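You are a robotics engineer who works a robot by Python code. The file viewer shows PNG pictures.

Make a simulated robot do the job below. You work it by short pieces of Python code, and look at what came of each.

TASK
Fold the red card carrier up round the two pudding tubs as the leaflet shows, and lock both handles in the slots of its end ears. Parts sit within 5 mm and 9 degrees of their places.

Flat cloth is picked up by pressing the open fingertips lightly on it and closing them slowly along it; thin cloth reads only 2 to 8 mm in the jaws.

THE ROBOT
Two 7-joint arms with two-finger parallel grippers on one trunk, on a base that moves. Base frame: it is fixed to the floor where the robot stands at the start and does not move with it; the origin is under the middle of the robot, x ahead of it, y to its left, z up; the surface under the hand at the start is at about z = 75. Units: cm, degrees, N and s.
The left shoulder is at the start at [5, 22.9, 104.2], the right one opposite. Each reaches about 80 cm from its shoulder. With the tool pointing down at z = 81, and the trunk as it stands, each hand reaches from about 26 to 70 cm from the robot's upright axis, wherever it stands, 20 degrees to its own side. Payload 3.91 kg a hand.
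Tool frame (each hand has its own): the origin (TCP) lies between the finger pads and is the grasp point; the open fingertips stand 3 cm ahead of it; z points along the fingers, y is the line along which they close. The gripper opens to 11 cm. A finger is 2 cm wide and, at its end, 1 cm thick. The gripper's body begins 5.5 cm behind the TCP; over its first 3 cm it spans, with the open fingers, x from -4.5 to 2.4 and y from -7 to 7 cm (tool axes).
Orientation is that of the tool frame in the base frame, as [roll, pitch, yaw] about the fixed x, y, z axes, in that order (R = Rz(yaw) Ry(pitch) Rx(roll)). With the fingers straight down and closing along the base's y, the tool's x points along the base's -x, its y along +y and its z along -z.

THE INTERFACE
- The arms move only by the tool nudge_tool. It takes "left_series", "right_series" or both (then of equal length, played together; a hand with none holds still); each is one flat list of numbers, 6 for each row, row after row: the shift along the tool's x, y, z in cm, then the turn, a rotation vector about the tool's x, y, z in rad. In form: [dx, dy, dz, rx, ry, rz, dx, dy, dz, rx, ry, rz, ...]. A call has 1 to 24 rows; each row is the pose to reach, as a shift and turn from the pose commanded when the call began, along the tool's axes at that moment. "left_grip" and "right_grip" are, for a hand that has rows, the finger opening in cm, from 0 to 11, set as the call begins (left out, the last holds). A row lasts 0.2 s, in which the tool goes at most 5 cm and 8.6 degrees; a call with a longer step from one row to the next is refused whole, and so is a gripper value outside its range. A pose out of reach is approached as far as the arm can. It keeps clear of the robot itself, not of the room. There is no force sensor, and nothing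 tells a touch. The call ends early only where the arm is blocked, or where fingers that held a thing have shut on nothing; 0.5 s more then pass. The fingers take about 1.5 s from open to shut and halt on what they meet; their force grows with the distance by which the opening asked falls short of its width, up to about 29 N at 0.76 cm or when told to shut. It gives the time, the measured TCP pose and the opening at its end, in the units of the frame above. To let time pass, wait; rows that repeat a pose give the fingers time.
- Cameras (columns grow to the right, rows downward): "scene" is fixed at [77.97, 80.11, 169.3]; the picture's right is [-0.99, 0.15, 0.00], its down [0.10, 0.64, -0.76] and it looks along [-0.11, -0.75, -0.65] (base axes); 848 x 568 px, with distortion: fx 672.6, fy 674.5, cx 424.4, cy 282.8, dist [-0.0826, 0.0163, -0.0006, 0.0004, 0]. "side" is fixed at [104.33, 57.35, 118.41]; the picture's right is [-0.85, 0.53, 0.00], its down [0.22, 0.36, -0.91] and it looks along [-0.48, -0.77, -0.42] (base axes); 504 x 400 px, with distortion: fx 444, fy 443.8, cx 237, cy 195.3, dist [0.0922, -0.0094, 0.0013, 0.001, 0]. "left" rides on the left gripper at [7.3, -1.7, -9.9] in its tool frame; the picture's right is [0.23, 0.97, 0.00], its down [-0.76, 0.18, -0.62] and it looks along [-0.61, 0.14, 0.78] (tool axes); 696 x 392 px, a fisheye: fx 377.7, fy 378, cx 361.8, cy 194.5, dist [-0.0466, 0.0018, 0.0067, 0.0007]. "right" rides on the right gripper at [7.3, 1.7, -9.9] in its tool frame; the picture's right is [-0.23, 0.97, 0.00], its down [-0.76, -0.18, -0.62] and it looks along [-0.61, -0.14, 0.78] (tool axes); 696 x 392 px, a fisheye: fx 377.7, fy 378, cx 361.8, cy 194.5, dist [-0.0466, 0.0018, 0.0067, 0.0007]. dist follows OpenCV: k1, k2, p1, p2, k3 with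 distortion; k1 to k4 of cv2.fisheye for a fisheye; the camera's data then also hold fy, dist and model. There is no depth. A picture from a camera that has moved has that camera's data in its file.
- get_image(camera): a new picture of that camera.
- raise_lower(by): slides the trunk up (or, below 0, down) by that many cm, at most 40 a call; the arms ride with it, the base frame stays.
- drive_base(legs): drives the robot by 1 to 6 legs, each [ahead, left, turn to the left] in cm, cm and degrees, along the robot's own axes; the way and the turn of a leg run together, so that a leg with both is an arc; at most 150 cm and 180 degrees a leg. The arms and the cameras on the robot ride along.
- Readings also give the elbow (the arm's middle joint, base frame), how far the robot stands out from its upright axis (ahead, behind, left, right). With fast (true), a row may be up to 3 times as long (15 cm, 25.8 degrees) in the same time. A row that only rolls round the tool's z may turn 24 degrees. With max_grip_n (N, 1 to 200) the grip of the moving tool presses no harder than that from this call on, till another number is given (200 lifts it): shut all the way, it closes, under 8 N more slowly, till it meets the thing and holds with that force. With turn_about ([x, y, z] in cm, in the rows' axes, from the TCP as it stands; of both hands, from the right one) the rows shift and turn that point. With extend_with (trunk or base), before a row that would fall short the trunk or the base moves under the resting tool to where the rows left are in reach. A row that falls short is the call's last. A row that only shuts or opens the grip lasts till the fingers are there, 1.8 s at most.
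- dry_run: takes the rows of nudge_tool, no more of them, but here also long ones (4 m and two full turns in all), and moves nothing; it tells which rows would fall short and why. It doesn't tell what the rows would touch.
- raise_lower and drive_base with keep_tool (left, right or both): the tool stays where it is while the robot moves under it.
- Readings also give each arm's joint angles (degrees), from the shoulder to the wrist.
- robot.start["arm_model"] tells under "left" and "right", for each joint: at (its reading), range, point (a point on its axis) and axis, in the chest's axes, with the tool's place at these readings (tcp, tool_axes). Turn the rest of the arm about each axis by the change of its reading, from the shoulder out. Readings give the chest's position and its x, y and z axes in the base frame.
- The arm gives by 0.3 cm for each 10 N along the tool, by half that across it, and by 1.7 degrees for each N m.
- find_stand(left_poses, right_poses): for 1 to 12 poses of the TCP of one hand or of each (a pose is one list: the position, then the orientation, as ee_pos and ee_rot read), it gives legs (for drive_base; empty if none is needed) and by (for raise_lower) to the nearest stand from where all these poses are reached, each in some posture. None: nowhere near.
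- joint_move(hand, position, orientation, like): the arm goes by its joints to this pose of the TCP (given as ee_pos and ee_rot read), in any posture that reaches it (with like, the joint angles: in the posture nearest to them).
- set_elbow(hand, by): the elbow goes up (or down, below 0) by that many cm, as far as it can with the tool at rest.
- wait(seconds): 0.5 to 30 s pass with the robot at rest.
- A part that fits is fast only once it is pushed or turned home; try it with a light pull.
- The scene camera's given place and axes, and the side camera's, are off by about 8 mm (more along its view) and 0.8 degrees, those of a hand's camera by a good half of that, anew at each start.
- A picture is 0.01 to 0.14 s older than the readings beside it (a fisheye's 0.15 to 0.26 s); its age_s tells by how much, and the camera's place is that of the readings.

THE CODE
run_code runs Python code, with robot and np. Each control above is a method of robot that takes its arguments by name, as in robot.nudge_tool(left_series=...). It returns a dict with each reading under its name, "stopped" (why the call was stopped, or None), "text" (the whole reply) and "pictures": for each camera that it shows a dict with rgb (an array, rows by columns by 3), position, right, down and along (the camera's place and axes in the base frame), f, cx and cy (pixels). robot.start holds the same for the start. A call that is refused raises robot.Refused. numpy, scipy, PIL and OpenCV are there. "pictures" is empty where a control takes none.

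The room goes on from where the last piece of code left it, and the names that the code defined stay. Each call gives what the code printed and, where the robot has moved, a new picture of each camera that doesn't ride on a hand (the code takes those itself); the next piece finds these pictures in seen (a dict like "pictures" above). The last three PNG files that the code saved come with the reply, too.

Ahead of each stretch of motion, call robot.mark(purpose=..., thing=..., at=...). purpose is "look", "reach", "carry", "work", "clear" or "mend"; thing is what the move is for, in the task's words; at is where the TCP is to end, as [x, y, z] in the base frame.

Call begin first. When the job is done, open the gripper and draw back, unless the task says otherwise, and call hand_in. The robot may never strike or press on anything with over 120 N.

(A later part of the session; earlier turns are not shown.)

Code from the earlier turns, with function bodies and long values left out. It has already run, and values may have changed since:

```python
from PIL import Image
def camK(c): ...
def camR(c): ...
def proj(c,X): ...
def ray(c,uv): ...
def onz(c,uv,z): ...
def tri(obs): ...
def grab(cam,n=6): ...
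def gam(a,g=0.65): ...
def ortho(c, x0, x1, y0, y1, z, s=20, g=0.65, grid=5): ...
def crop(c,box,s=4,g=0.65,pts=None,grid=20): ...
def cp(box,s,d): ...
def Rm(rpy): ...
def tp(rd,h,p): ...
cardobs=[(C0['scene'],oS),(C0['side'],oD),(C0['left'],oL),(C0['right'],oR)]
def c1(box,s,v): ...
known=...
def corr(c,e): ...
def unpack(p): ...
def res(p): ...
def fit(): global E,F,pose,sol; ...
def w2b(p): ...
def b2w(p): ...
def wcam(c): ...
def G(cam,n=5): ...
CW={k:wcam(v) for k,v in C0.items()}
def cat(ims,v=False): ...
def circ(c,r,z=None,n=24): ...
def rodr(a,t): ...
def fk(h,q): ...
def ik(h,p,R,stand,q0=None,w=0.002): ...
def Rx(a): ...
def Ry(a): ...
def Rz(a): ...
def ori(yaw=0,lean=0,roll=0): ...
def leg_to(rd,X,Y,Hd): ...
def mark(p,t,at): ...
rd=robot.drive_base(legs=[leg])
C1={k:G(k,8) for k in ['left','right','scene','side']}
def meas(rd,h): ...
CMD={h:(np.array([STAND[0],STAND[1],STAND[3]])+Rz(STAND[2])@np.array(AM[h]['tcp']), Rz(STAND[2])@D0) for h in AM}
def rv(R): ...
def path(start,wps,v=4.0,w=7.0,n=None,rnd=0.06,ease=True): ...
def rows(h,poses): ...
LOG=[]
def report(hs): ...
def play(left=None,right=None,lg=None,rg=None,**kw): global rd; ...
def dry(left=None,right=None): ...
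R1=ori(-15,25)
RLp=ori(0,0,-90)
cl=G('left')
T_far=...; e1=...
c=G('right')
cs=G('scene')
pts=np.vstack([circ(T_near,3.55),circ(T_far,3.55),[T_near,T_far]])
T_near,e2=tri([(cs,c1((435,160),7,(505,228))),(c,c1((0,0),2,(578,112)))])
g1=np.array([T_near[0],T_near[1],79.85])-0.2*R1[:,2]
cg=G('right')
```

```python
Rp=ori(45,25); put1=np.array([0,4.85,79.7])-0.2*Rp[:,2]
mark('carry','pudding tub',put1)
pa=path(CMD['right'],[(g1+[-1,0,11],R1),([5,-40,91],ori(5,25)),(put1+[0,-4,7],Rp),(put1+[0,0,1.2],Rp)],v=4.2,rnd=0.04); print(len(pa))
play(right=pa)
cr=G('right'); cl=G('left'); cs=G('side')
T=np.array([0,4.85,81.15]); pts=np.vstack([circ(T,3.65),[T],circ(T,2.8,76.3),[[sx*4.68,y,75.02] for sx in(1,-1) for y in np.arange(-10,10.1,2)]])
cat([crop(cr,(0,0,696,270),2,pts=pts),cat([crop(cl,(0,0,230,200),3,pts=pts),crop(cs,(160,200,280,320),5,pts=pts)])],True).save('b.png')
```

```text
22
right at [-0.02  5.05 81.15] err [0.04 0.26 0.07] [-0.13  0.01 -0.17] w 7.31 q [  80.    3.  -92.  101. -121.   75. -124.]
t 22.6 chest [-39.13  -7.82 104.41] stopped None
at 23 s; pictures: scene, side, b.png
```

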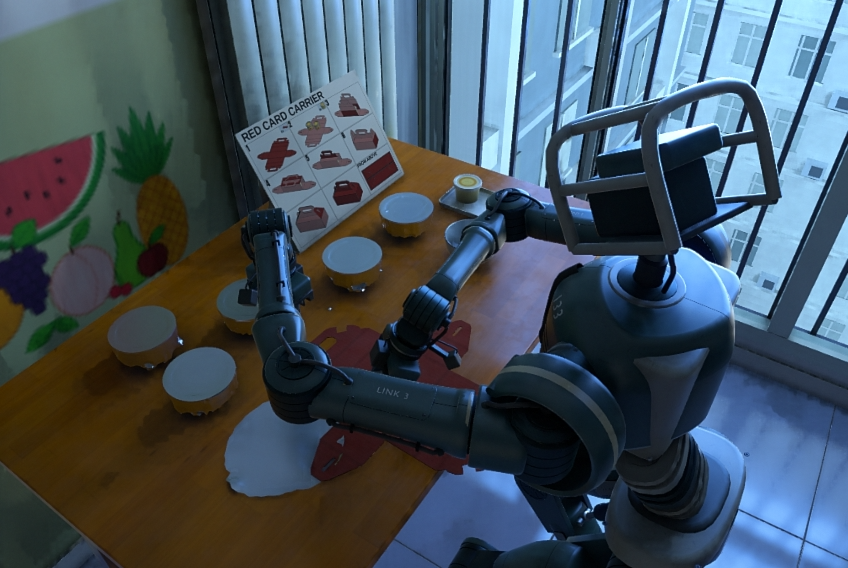

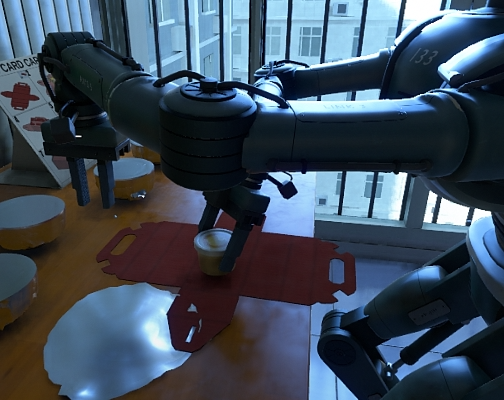

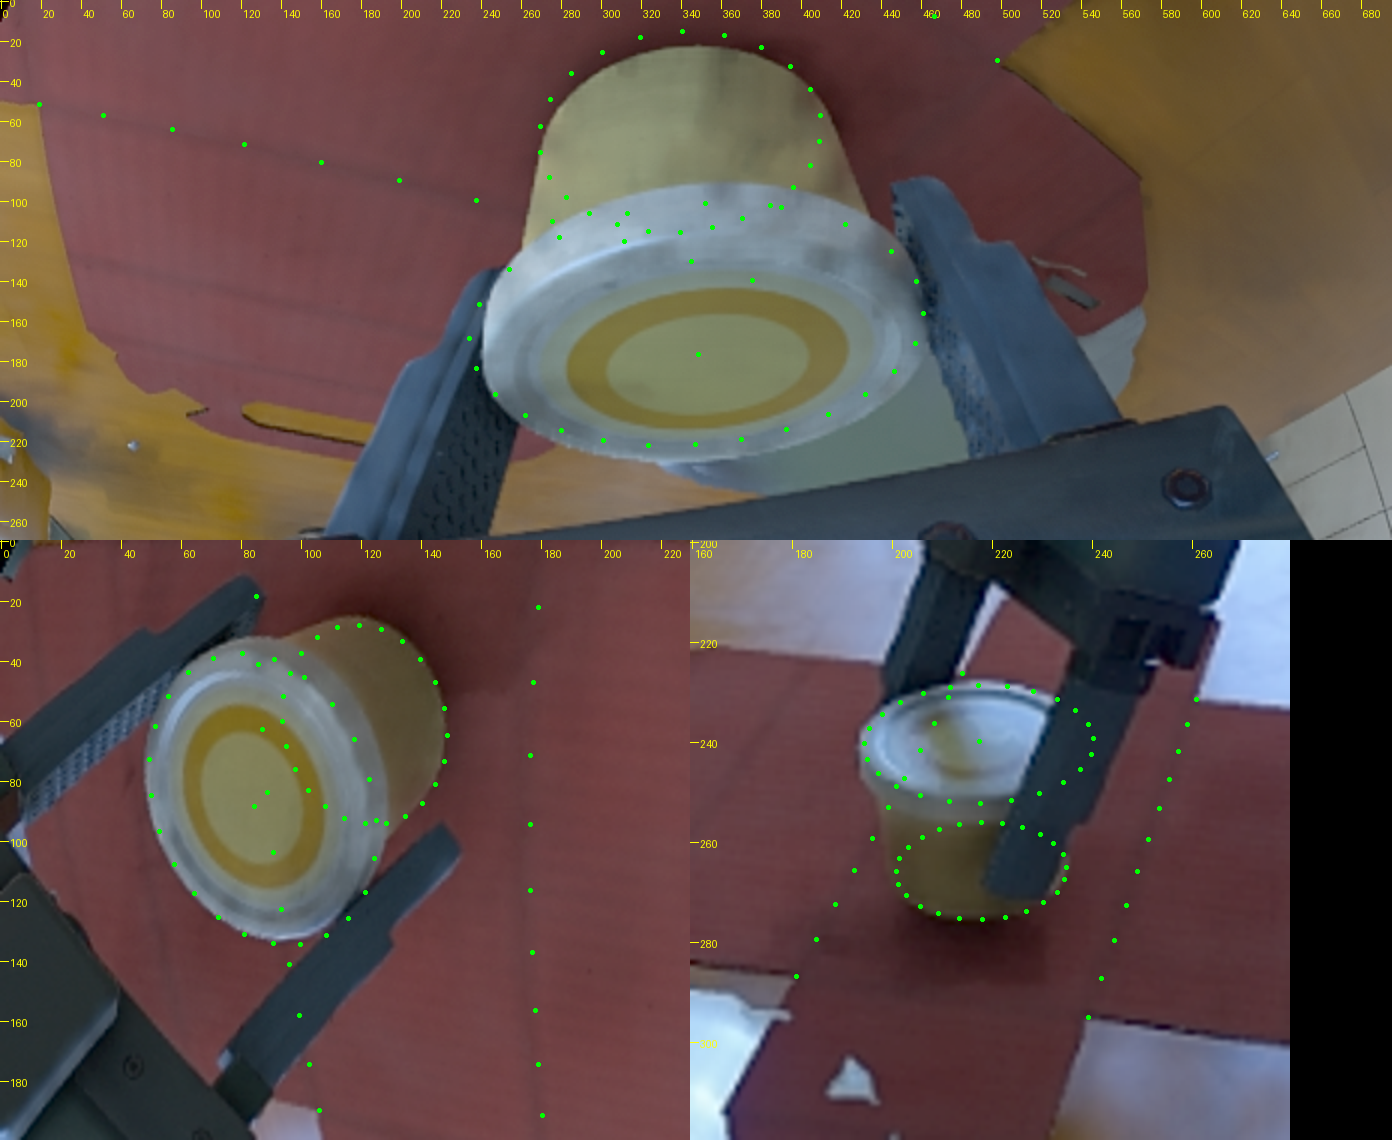

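```python
p=put1+[-0.03,-0.25,-0.1]
play(right=path(CMD['right'],[(p,Rp)],n=4))
play(right=[CMD['right']],rg=9.5)
R2=ori(-10,30); g2=np.array([T_far[0],T_far[1],79.85])-0.2*R2[:,2]
mark('reach','second pudding tub',g2)
pa=path(CMD['right'],[(p-8*Rp[:,2],Rp),([5,-25,90],ori(15,28)),(g2-10*R2[:,2]+[0,5,2],R2),(g2-6*R2[:,2],R2)],v=4.3,rnd=0.03); print(len(pa))
play(right=pa)
c=G('right'); cl=G('left'); cs=G('side')
T=np.array([0,4.85,79.95]); pts=np.vstack([circ(T,3.65),[T],circ(T,2.8,75.05),circ(T_far,3.65),[T_far]])
cat([crop(c,(0,0,696,270),2,pts=pts),cat([crop(cl,(0,0,230,200),3,pts=pts),crop(cs,(160,200,280,320),5,pts=pts)])],True).save('b.png')
```

```text
right at [-0.17  4.72 79.9 ] err [-0.08  0.18  0.12] [-0.19 -0.19 -0.36] w 7.31 q [  79.    3.  -93.  101. -122.   74. -124.]
t 23.7 chest [-39.15  -7.83 104.41] stopped None
right at [-0.14  4.7  79.85] err [-0.06  0.16  0.07] [ 0.01 -0.13  0.03] w 9.48 q [  79.    4.  -93.  101. -122.   74. -124.]
t 24.5 chest [-39.14  -7.83 104.41] stopped None
20
right at [ 21.58 -60.85  84.98] err [ 0.06 -0.03 -0.24] [ 0.09 -0.01  0.12] w 9.48 q [  78.   60.  -76.   61. -102.   61. -169.]
t 29.0 chest [-39.14  -7.82 104.41] stopped None
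at 29 s; pictures: scene, side, b.png
```

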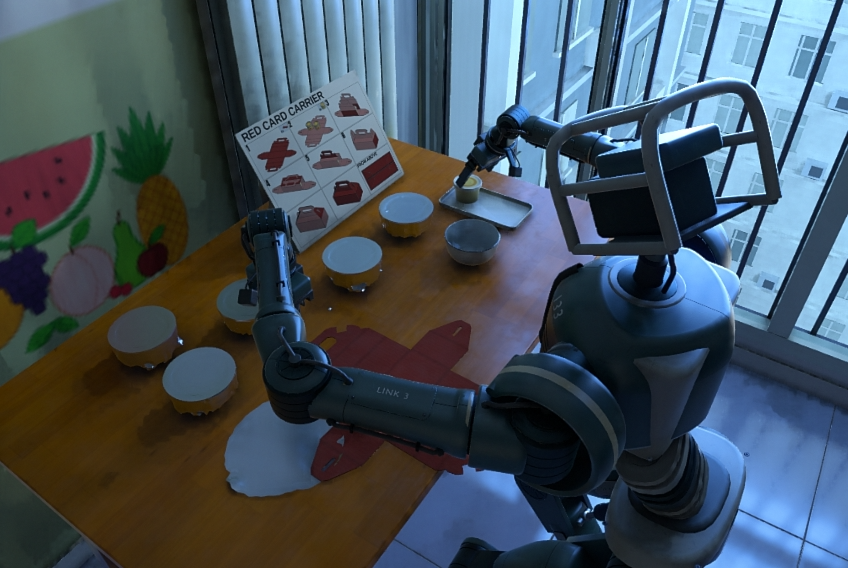

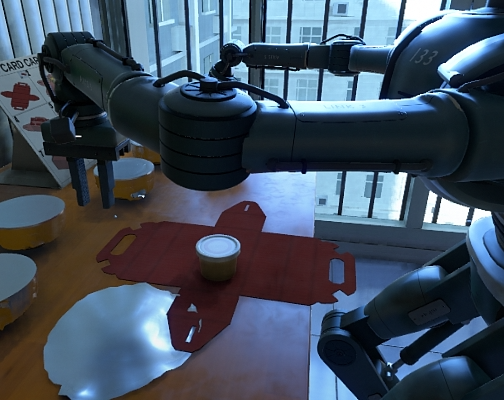

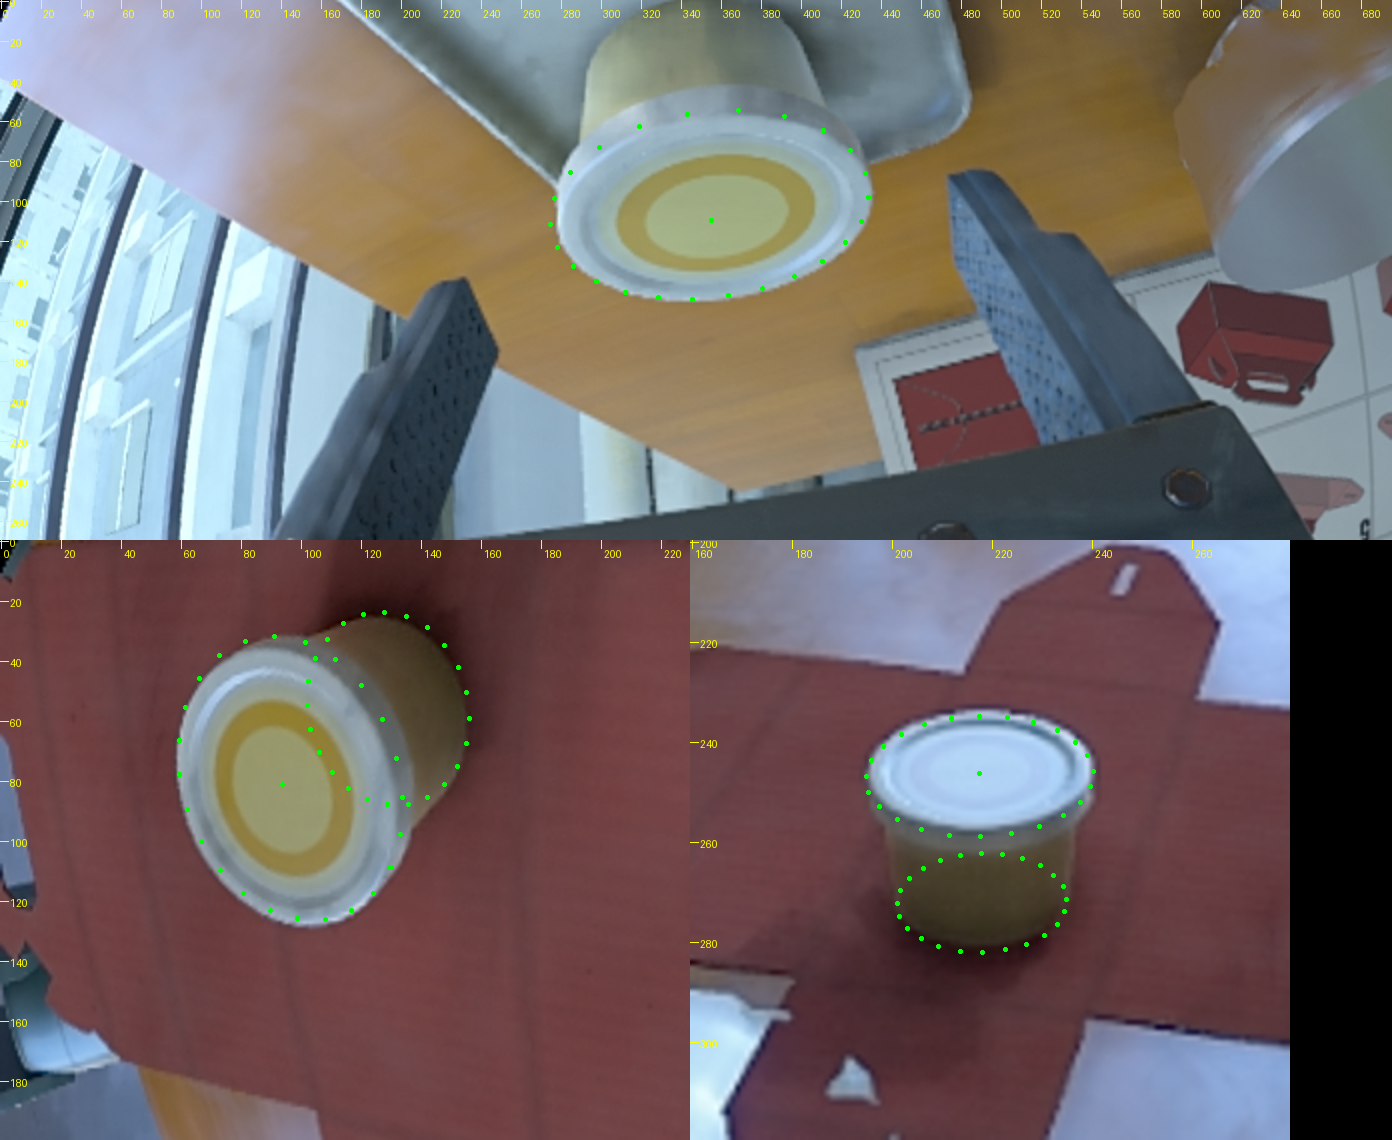

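```python
Image.fromarray(gam(c['rgb'])[::-1,::-1]).crop((0,0,300,270)).resize((1200,1080),Image.LANCZOS).save('a.png')
g2=g2+[0.05,0.1,0.1]
play(right=path(CMD['right'],[(g2,R2)],v=2.5))
play(right=[CMD['right']],rg=6.7)
assert 7.1<rd['right_width']<7.5
Rq=ori(45,30); put2=np.array([0,-4.85,79.7])-0.2*Rq[:,2]+[-0.03,-0.2,-0.1]
mark('carry','second pudding tub',put2)
pa=path(CMD['right'],[(g2+[-2,0,11],R2),([10,-42,91],ori(10,30)),(put2+[0,-4,7],Rq),(put2+[0,0,1.2],Rq)],v=4.2,rnd=0.04); print(len(pa))
play(right=pa)
cr=G('right'); cl=G('left'); cs=G('side')
T=np.array([0,-4.85,81.15]); pts=np.vstack([circ(T,3.65),[T],circ(T,2.8,76.3)])
cat([crop(cr,(0,0,696,270),2,pts=pts),cat([crop(cl,(0,40,230,240),3,pts=pts),crop(cs,(160,180,280,300),5,pts=pts)])],True).save('b.png')
```

```text
clock: 29.9
left_ee_pos: [88.8, -7.46, 90.04]
left_ee_rot: [-179.9, 0.0, 45.3]
left_width: 2.99
left_joint angles: [92.0, 25.8, -84.0, 66.9, 89.0, -97.1, -48.1]
left_elbow: [84.66, 22.25, 105.39]
right_ee_pos: [43.73, -60.13, 81.15]
right_ee_rot: [-180.0, 30.0, 125.2]
right_width: 9.48
right_joint angles: [84.6, 54.5, -94.6, 50.8, -90.3, 51.2, -172.9]
right_elbow: [20.46, -28.59, 102.0]
right hand out of reach, approached as far as the arm can: row 3 (row 3: joint 7 at its end (1 is at the shoulder); short by 0.6 cm and 0.0 degrees)
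right joints allow a turn about the tool's z of: [340.0, 0.0]
trunk travel left (down, up): [-26.2, 24.1]
robot x, y, heading: [36.71, 22.02, -45.3]
stands out: [66.6, 29.5, 41.2, 58.9]
chest position: [36.58, 21.78, 104.2]
chest axes: [[0.7025, -0.7117, -0.0001], [0.7117, 0.7025, 0.0001], [0.0, -0.0002, 1.0]]
right at [ 23.75 -61.01  81.15] err [-0.77  0.22  1.03] [-0.    0.    0.07] w 9.48 q [  85.   54.  -95.   51.  -90.   51. -173.]
t 29.9 chest [-39.1   -8.01 104.2 ] stopped None
Traceback (most recent call last):
  File "code19", line 4, in <module>
    play(right=path(CMD['right'],[(g2,R2)],v=2.5))
    ~~~~^^^^^^^^^^^^^^^^^^^^^^^^^^^^^^^^^^^^^^^^^^
  File "code12", line 46, in play
    print(rd['text']); report(S); raise RuntimeError('stopped')
                                  ^^^^^^^^^^^^^^^^^^^^^^^^^^^^^
RuntimeError: stopped
at 30 s; pictures: scene, side, a.png
```

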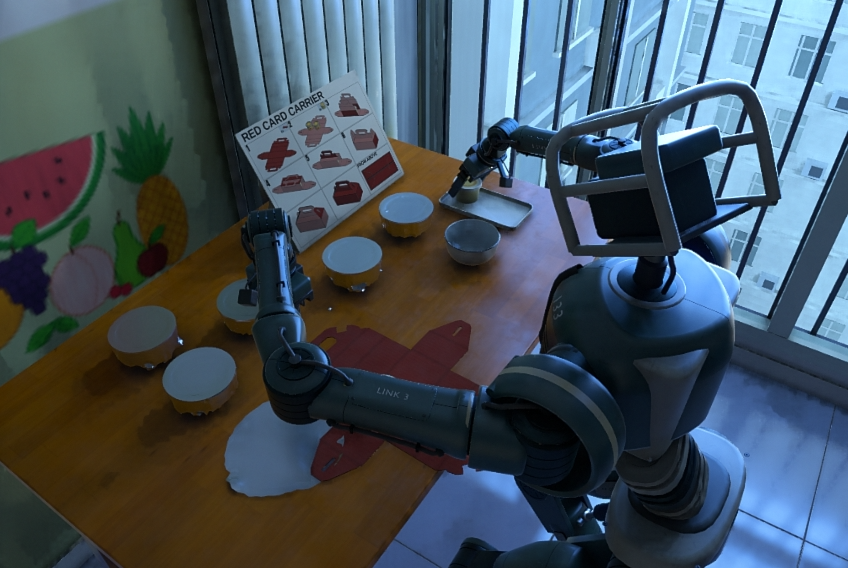

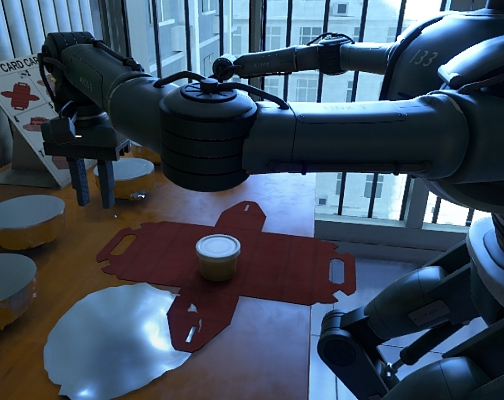

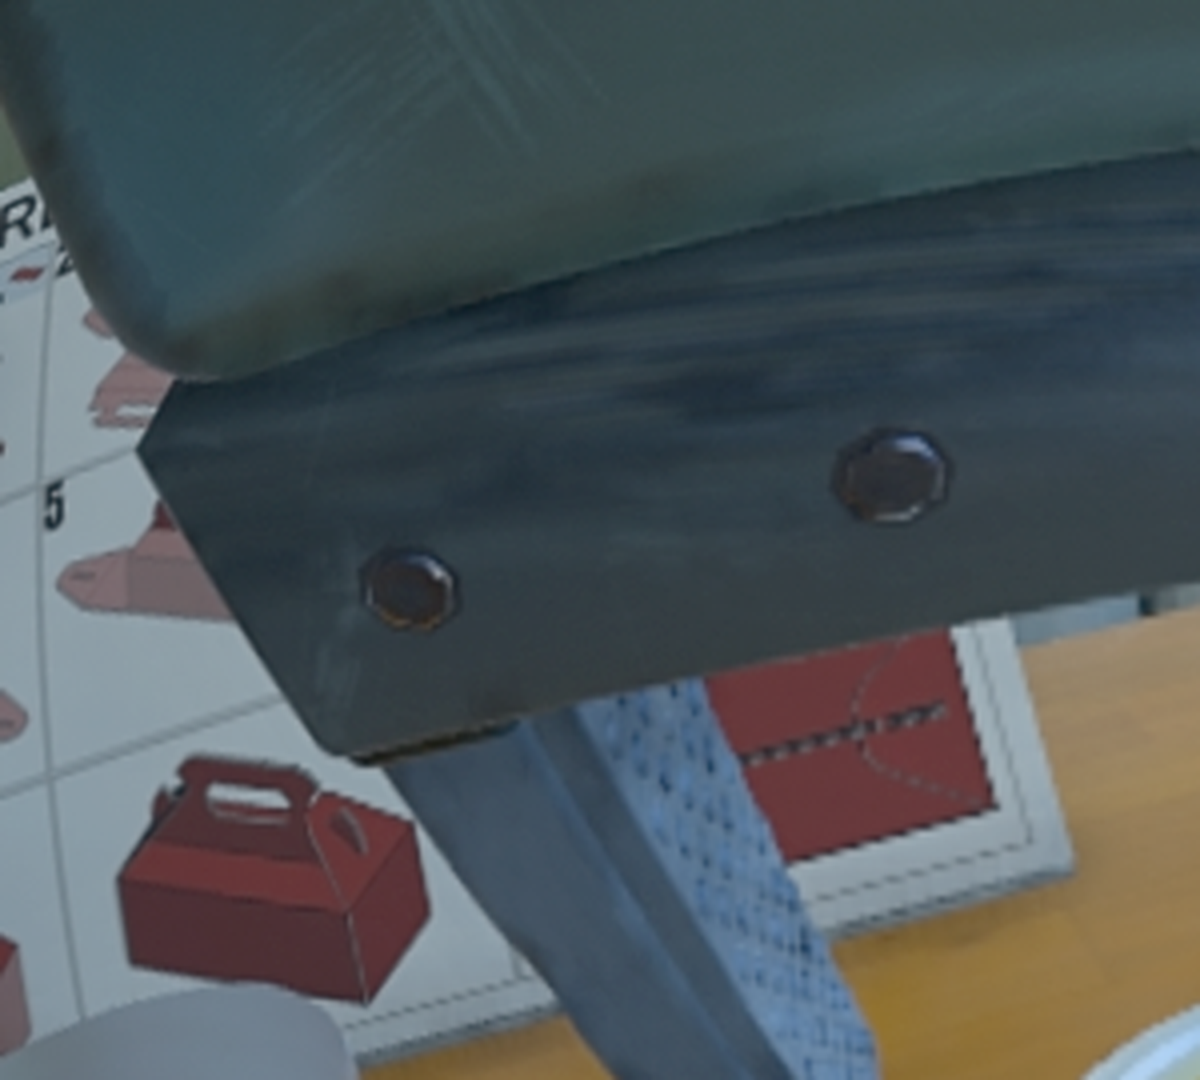

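```python
CMD['right']=(meas(rd,'right')[0],R2)
play(right=[CMD['right']],rg=6.7)
assert 7.1<rd['right_width']<7.5
g2=CMD['right'][0]; off=R2.T@(np.array([24.62,-61.25,79.85])-g2); off[1]=0; print(off)
Rq=ori(45,30); put2=np.array([0,-4.85,79.62])-Rq@off+[0,-0.1,-0.05]
mark('carry','second pudding tub',put2)
pa=path(CMD['right'],[(g2+[-3,1,10.5],ori(-14,30)),([10,-42,92],ori(5,30)),(put2+[0,-4,7],Rq),(put2+[0,0,1.2],Rq)],v=4.2,w=7.4,rnd=0.04); print(len(pa))
t=robot.dry_run(right_series=rows('right',pa))['text']; print(t); assert 'every row' in t
play(right=pa)
cr=G('right'); cl=G('left'); cs=G('side')
T=np.array([0,-4.85,81.15]); pts=np.vstack([circ(T,3.65),[T],circ(T,2.8,76.3)])
cat([crop(cr,(0,0,696,270),2,pts=pts),cat([crop(cl,(0,40,230,240),3,pts=pts),crop(cs,(160,180,280,300),5,pts=pts)])],True).save('b.png')
```

```text
right at [ 23.76 -60.99  81.19] err [0.01 0.02 0.04] [-0.   -0.    0.07] w 7.25 q [  84.   55.  -94.   51.  -90.   51. -173.]
t 31.3 chest [-39.11  -8.   104.21] stopped None
[-0.12  0.    1.57]
19
every row is in reach
right at [-0.45 -5.64 81.92] err [ 0.18 -0.06 -0.15] [ 0.13 -0.01 -0.28] w 7.25 q [  88.   24. -100.  122. -123.   65. -120.]
t 35.6 chest [-39.13  -7.87 104.24] stopped None
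at 36 s; pictures: scene, side, b.png
```

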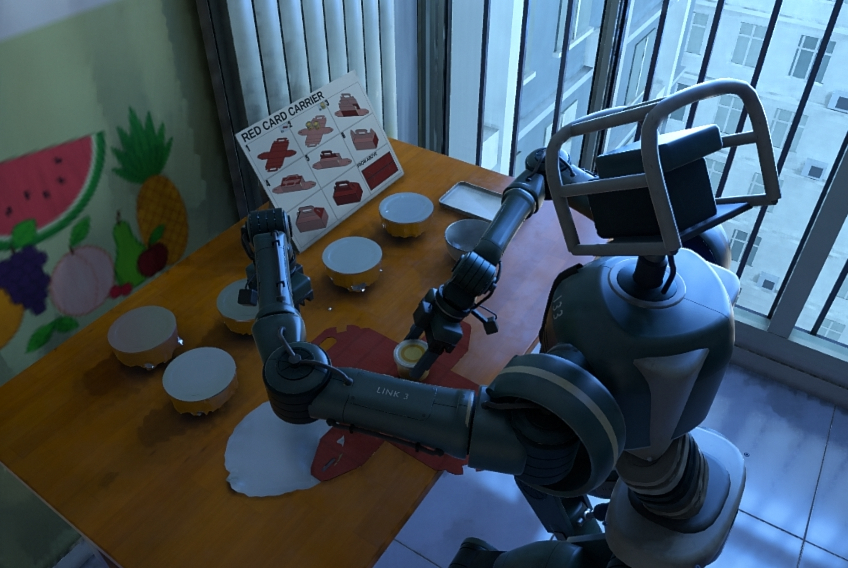

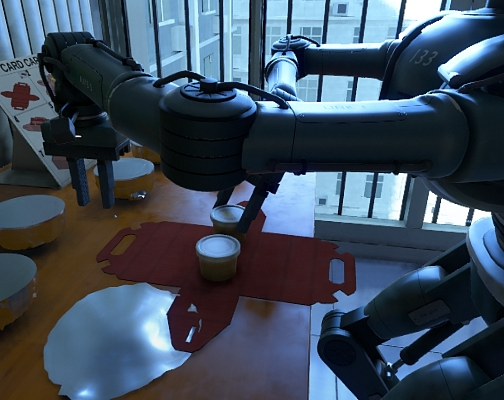

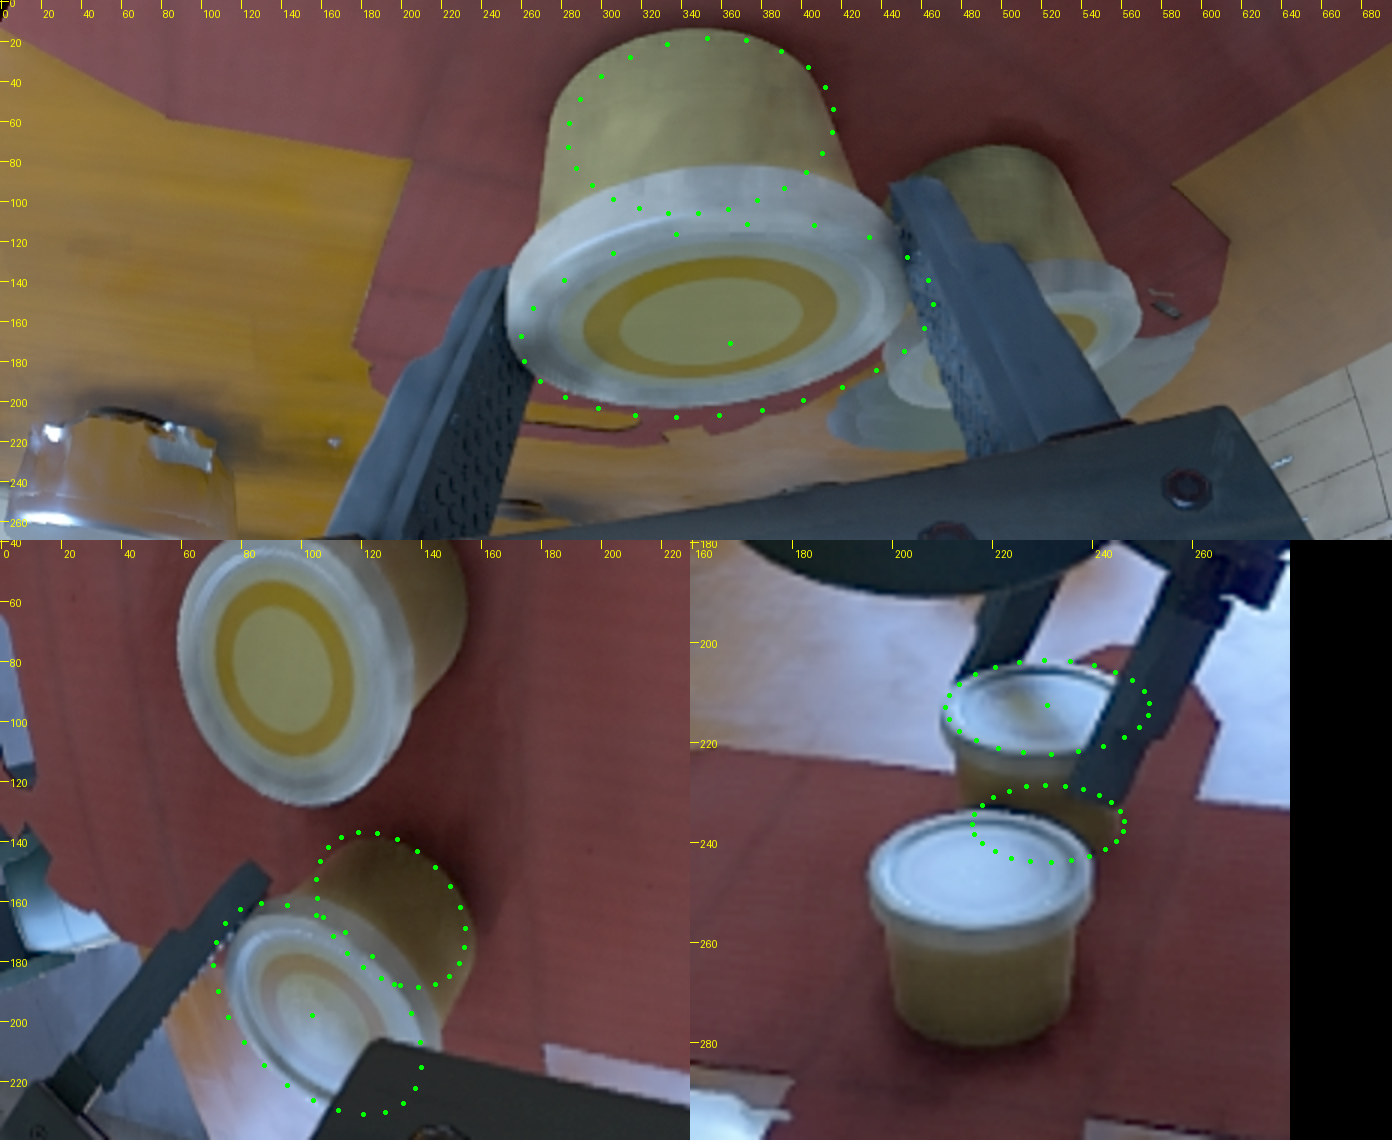

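```python
Tn,e=tri([(cr,c1((0,0),2,(710,323))),(cl,c1((0,40),3,(325,477))),(cs,c1((160,180),5,(351,170)))]); print(Tn,e)
d=np.array([0,-4.85,79.93])-Tn; print(d); assert np.linalg.norm(d[:2])<0.6 and -1.4<d[2]<-0.8
p=CMD['right'][0]+d
play(right=path(CMD['right'],[(p,Rq)],n=4))
play(right=[CMD['right']],rg=9.0)
cr=G('right'); cl=G('left',8); cs=G('side')
T=np.array([0,-4.85,79.95]); pts=np.vstack([circ(T,3.65),[T],circ(T,2.8,75.05)])
cat([crop(cr,(0,0,696,270),2,pts=pts),cat([crop(cl,(0,40,230,240),3,pts=pts),crop(cs,(160,180,280,300),5,pts=pts)])],True).save('b.png')
crop(cl,(270,0,470,250),5).save('a.png')
```

```text
[ 0.23 -5.11 80.78] [0.0869834633725326, 0.0672214702462735, 0.09360265234536429]
[-0.23  0.26 -0.85]
right at [-0.77 -5.28 81.08] err [ 0.09  0.05 -0.14] [ 0.13 -0.01 -0.28] w 7.25 q [  87.   24. -100.  121. -125.   65. -119.]
t 36.6 chest [-39.13  -7.87 104.24] stopped None
right at [-0.66 -5.38 81.31] err [ 0.2  -0.05  0.09] [ 0.13 -0.01 -0.38] w 8.97 q [  87.   23. -100.  121. -125.   65. -119.]
t 37.2 chest [-39.14  -7.87 104.24] stopped None
at 37 s; pictures: scene, side, b.png, a.png
```

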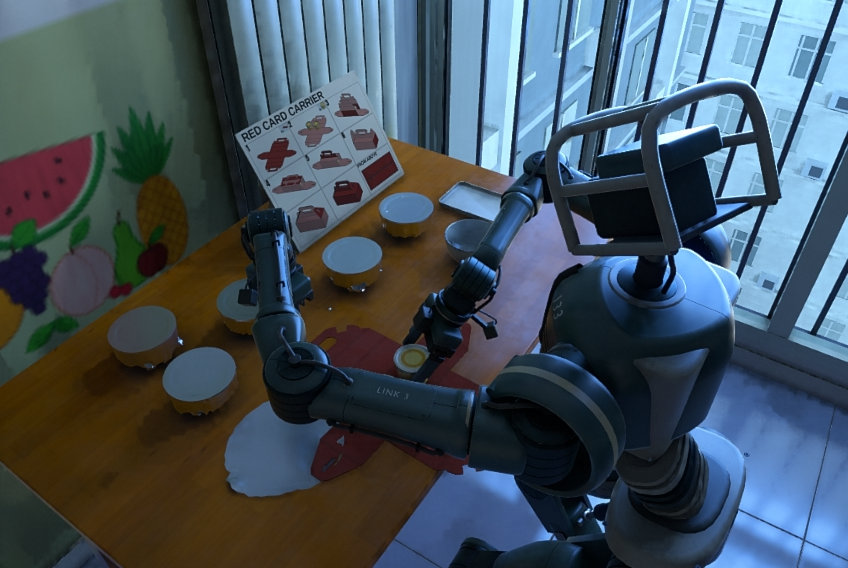

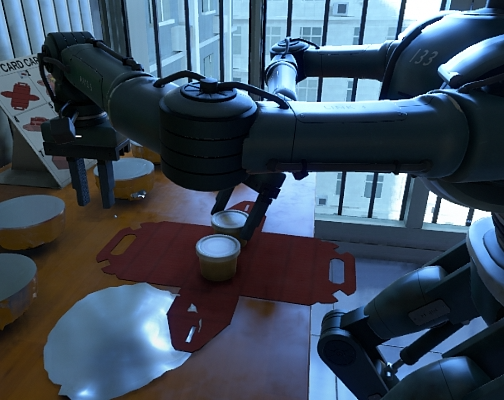

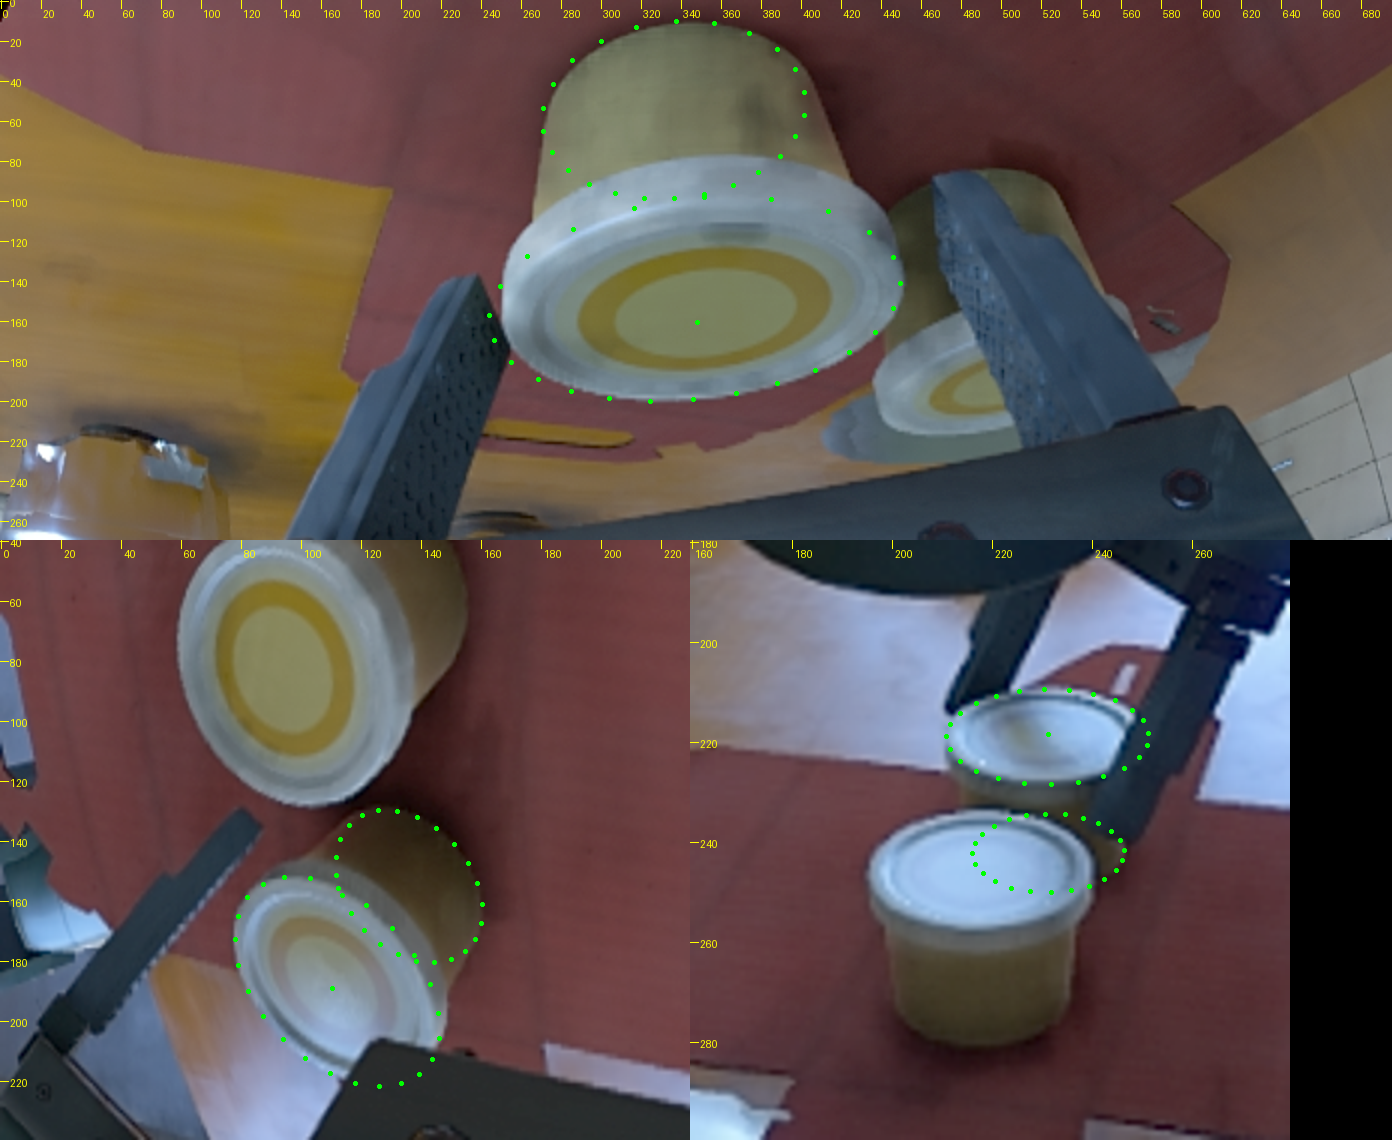

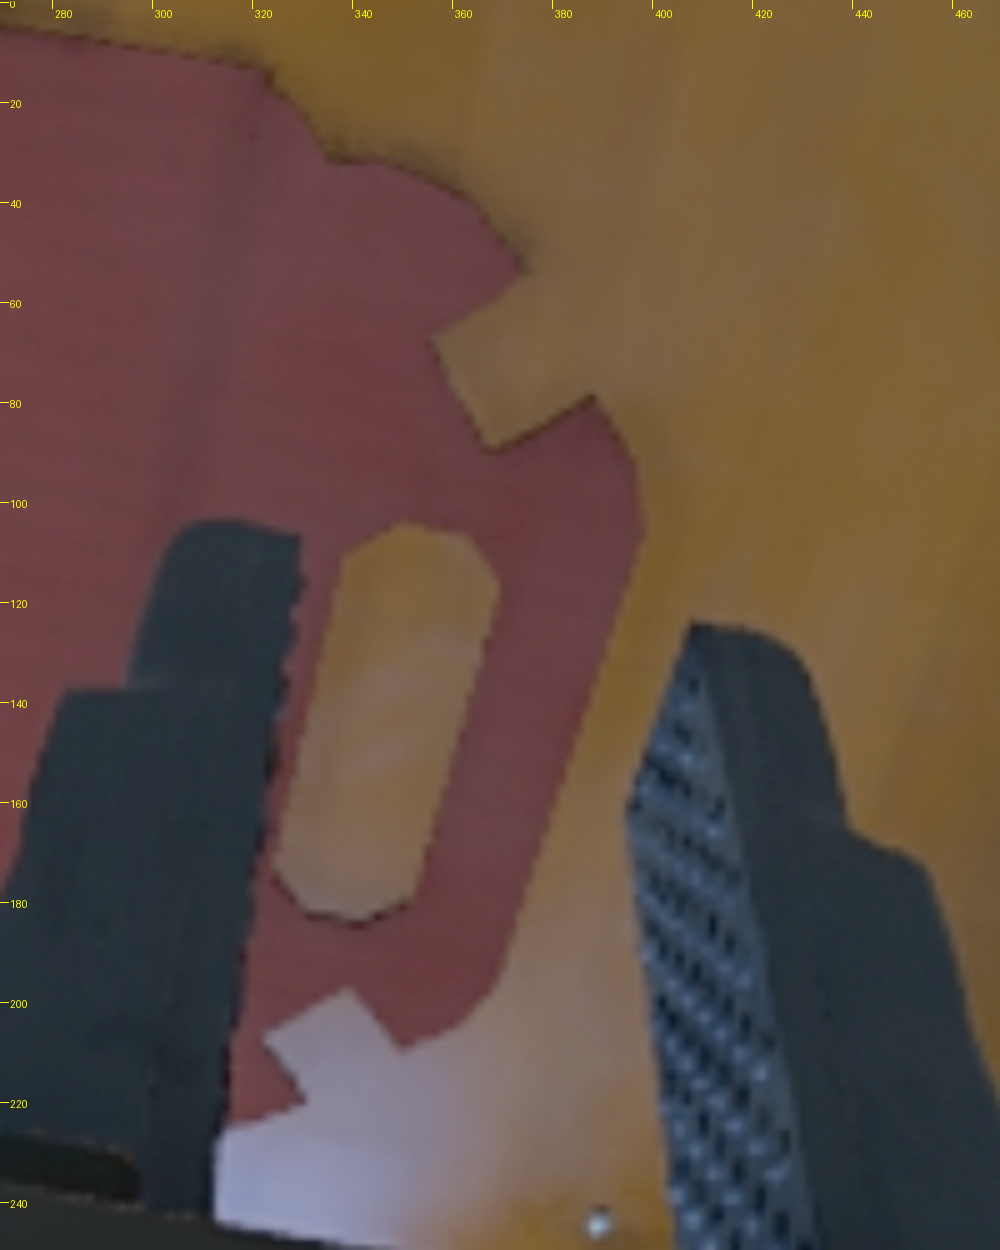

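```python
cardobs+= [(cl['raw'],cp((270,0),5,{('n1',1,1):(527,270),('n2',1,1):(431,340),('n3',1,1):(487,453),('n4',1,1):(594,394),('n1',1,-1):(307,1103),('n2',1,-1):(263,1041),('n3',1,-1):(349,986),('n4',1,-1):(402,1052)})),
 (cr['raw'],cp((0,0),2,{('e',1,-1):(143,150),('b',1,-1):(392,188),('b',-1,1):(1171,204),('e',-1,1):(1230,255)})),
 (C1['left']['raw'],cp((0,0),2,{('b',1,1):(748,29),('e',1,1):(893,65),('n1',1,1):(640,299),('n2',1,1):(616,279),('n3',1,1):(586,296),('n4',1,1):(606,316)})),
 (C1['right']['raw'],cp((0,0),2,{('b',1,-1):(986,93),('e',1,-1):(856,113),('s1',0,-1):(806,25),('s2',0,-1):(737,39),('b',1,1):(1297,69)}))]
def camtool(c,p):
    # point given in tool frame -> base, using the picture's own (nominal) camera pose
    s=1 if c['name']=='left' else -1
    Rc=np.array([[0.2268*s,0.974,0],[-0.7617,0.1768*s,-0.6233],[-0.6069,0.1418*s,0.782]]); t=np.array([7.3,-1.7*s,-9.9])
    return c['position']+(Rc@(np.array(p,float)-t))@camR(c)
for p,uv in [((1,-1.5,3),(302,536)),((1,1.5,3),(691,622)),((-1,1.5,3),(626,812))]:
    known.append((cl['raw'],camtool(cl['raw'],p),c1((270,0),5,uv),1.5))
fit(); print(b2w(pose[:3]))
for c_,X,uv,s in known[7:]: print(c_['name'],(proj(corr(c_,E[c_['name']]),X)[0]-uv).round(1))
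ZC=75.0; HB=4.65; LW=6.15; LR=4.5
def chain(s,a,b,c,d):
    # s=+1 far, -1 near; a,b,c absolute directions of wall, roof, handle (0 = flat outward); d along the handle
    a,b,c=np.radians([a,b,c]); return np.array([s*(HB+LW*np.cos(a)+LR*np.cos(b)+d*np.cos(c)),0,ZC+LW*np.sin(a)+LR*np.sin(b)+d*np.sin(c)])
def farpose(a,b,c,y=1.0):
    R=Ry(-c)@RLp; return (chain(1,a,b,c,5.88)+[0,y,0]-3*R[:,2],R)
zz=np.array([np.sin(np.radians(15)),np.cos(np.radians(15)),0]); xx=np.array([-zz[1],zz[0],0]); RN=np.c_[xx,np.cross(zz,xx),zz]
def nearpose(a,b,c): return (chain(-1,a,b,c,5.9)+[0,-5.5,0],Ry(c)@RN)
STAND=[-39.13,-7.9,-0.45,104.2]
q=np.array(rd['left_joint angles'])
for abc in [(0,0,0),(30,30,30),(50,50,50),(60,60,60),(70,70,70),(85,85,70),(80,80,80)]:
    q,e,ps=ik('left',*farpose(*abc),STAND,q); print(abc,q.round(),round(e,2),ps[3].round(),ps[5].round())
dry(left=[farpose(*k) for k in [(0,0,0),(30,30,30),(50,50,50),(60,60,60),(70,70,70),(85,85,70),(80,80,80)]])
p0,R0=CMD['right']; n0=nearpose(0,0,0)
wp=[(p0-7*R0[:,2],R0),(np.array([-17,-13,87.]),Rz(-20)@Rx(-30)@Rz(15)@RN),(n0[0]-7*zz+[0,0,4],RN),(n0[0]-6*zz,RN),n0]
dry(right=wp+[nearpose(*k) for k in [(30,35,35),(60,70,70),(90,100,100),(90,140,95),(90,170,90)]])
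q=np.array(rd['right_joint angles'])
for P_ in wp+[nearpose(*k) for k in [(30,35,35),(60,70,70),(90,100,100),(90,140,95),(90,170,90)]]:
    q,e,ps=ik('right',*P_,STAND,q); print(P_[0].round(1),q.round(),round(e,2),ps[3].round(),ps[5].round())
```

```text
rms 0.6460774183595174 max 2.1220457102884893
{'scene': array([-0.1 , -0.35, -1.57, -0.27, -0.38, -0.32]), 'side': array([ 0.28,  0.49,  1.1 ,  0.07, -0.43,  0.05]), 'left': array([-0.12,  0.17, -0.27,  0.09, -0.21,  0.17]), 'right': array([ 0.19,  0.15,  0.3 , -0.08, -0.35, -0.04])}
[ 69.93   0.01  75.01 -44.7 ] [0.05 0.05 0.08 0.09]
{'b': array([ 4.66, 10.03]), 'e': array([ 4.68, 16.49]), 's1': array([ 0.  , 17.97]), 's2': array([ 0.  , 21.11]), 'n1': array([19.32,  7.9 ]), 'n2': array([18.31,  6.57]), 'n3': array([19.54,  5.05]), 'n4': array([20.74,  6.29])}
[-0.1   0.09 75.01]
left [3.  3.7]
left [2.2 5.4]
left [1.1 1.9]
left [-0.7  4.1]
right [-1.9  0.1]
right [-1.5 -0.5]
right [-1.2 -0.7]
right [0.3 1.4]
left [ 1.8 -0.7]
left [-1.3 -1.9]
left [-2.1  0.7]
(0, 0, 0) [ 82.  10. -88.  48.  84. -85. -51.] 0.0 [ -3.  18. 100.] [21.  1. 97.]
(30, 30, 30) [ 84.  28. -86.  95.  57. -80. -21.] 0.0 [ -6.  28. 102.] [  8.   1. 102.]
(50, 50, 50) [ 84.  34. -88. 117.  35. -85.  -6.] 0.0 [ -7.  31. 101.] [ -2.   1. 102.]
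(60, 60, 60) [ 83.  35. -91. 126.  22. -91.   1.] 0.0 [ -8.  31. 101.] [ -6.   1. 100.]
(70, 70, 70) [ 81.  35. -95. 133.   8. -98.   6.] 0.0 [ -8.  31. 100.] [-10.   1.  98.]
(85, 85, 70) [  81.   34.  -95.  138.    8. -103.    6.] 0.0 [ -7.  31. 100.] [-13.   1.  99.]
(80, 80, 80) [  80.   33. -103.  137.   -8. -105.    9.] 0.0 [-7. 30. 99.] [-14.   1.  95.]
every row is in reach
right hand would fall short: row 2, 3, 4, 5, 6, 7 (row 2: joint 4 at its end (1 is at the shoulder); short by 8.3 cm and 44.0 degrees; another posture of the arm reaches the last pose; with extend_with the robot looks for a place from which the rows are in reach)
[-3.3 -7.8 87.3] [  94.   29.  -95.  130. -115.   70. -118.] 0.0 [ -6. -44. 106.] [-10. -15. 104.]
[-17. -13.  87.] [  94.   61. -128.  142. -135.    3.  -65.] 7.31 [-18. -57. 104.] [-14. -30.  92.]
[-23.  -12.3  79. ] [  42.   62. -121.  137. -116.  -31. -135.] 0.0 [-25. -58.  92.] [-28. -31.  79.]
[-22.8 -11.3  75. ] [  40.   56. -121.  129. -117.  -35. -133.] 0.0 [-23. -56.  89.] [-28. -30.  75.]
[-21.2  -5.5  75. ] [  36.   46. -113.  126. -101.  -30. -146.] 0.0 [-22. -52.  85.] [-26. -24.  75.]
[-18.5  -5.5  84. ] [  60.   47. -117.  142.  -57.  -26. -137.] 1.21 [-15. -52.  92.] [-22. -24.  86.]
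[-11.3  -5.5  90.1] [  88.   48. -113.  141.  -20.  -10. -108.] 0.0 [-12. -53. 103.] [-13. -24.  95.]
[-2.8 -5.5 91.4] [  94.   44. -110.  120.   -3.   16.  -88.] 0.0 [-11. -51. 105.] [ -2. -24.  96.]
[-0.7 -5.5 89.9] [  90.   43. -108.  115.   -5.   18.  -93.] 0.0 [-10. -51. 104.] [ -0. -24.  95.]
[-0.2 -5.5 87.8] [  86.   43. -107.  114.   -8.   17.  -98.] 0.0 [-10. -51. 102.] [ -0. -24.  93.]
at 37 s; pictures: scene, side
```

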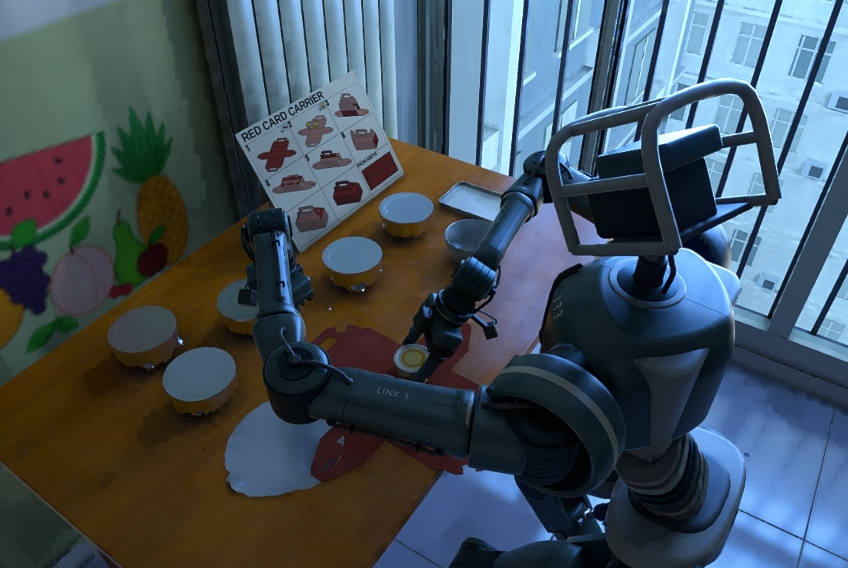

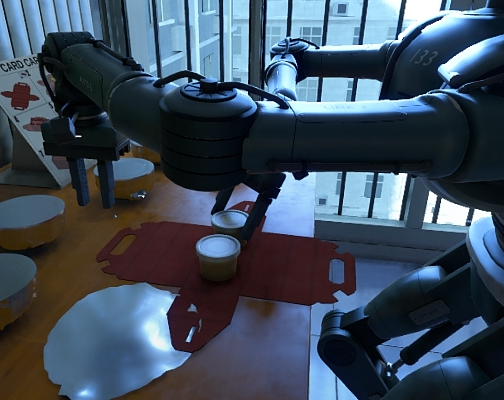

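```python
CO=np.array([-0.1,0.09,0])
p0,R0=CMD['right']
pr=path(CMD['right'],[(p0-6*R0[:,2],R0),(np.array([-2,-17,87.]),ori(70,55))],n=9)
pf=np.array([21.05,0.8,77.7])
pl=path(CMD['left'],[(pf+[0,0.5,4],RLp),(pf+[0,0,0.9],RLp)],n=9)
dry(left=pl,right=pr)
mark('reach','far handle of the carrier',pf)
play(left=pl,right=pr)
cl=G('left'); cr=G('right')
pts=[[x-0.1,y,75.01] for x in(17.85,20.3,22.05) for y in np.arange(-3,3.1,1)]
crop(cl,(220,20,520,250),4,pts=pts).save('a.png')
crop(cr,(0,0,696,392),2).save('b.png')
```

```text
every row is in reach
left at [20.93  0.89 78.72] err [-0.12  0.09  0.12] [-0.    0.1   0.17] w 2.99 q [ 82.  10. -87.  49.  83. -86. -50.]
right at [ -1.82 -17.01  86.78] err [ 0.18 -0.01 -0.22] [-0.21 -0.29 -0.32] w 8.97 q [ 119.   56. -138.  134. -104.    8. -170.]
t 39.9 chest [-39.21  -8.07 104.12] stopped None
at 40 s; pictures: scene, side, a.png, b.png
```

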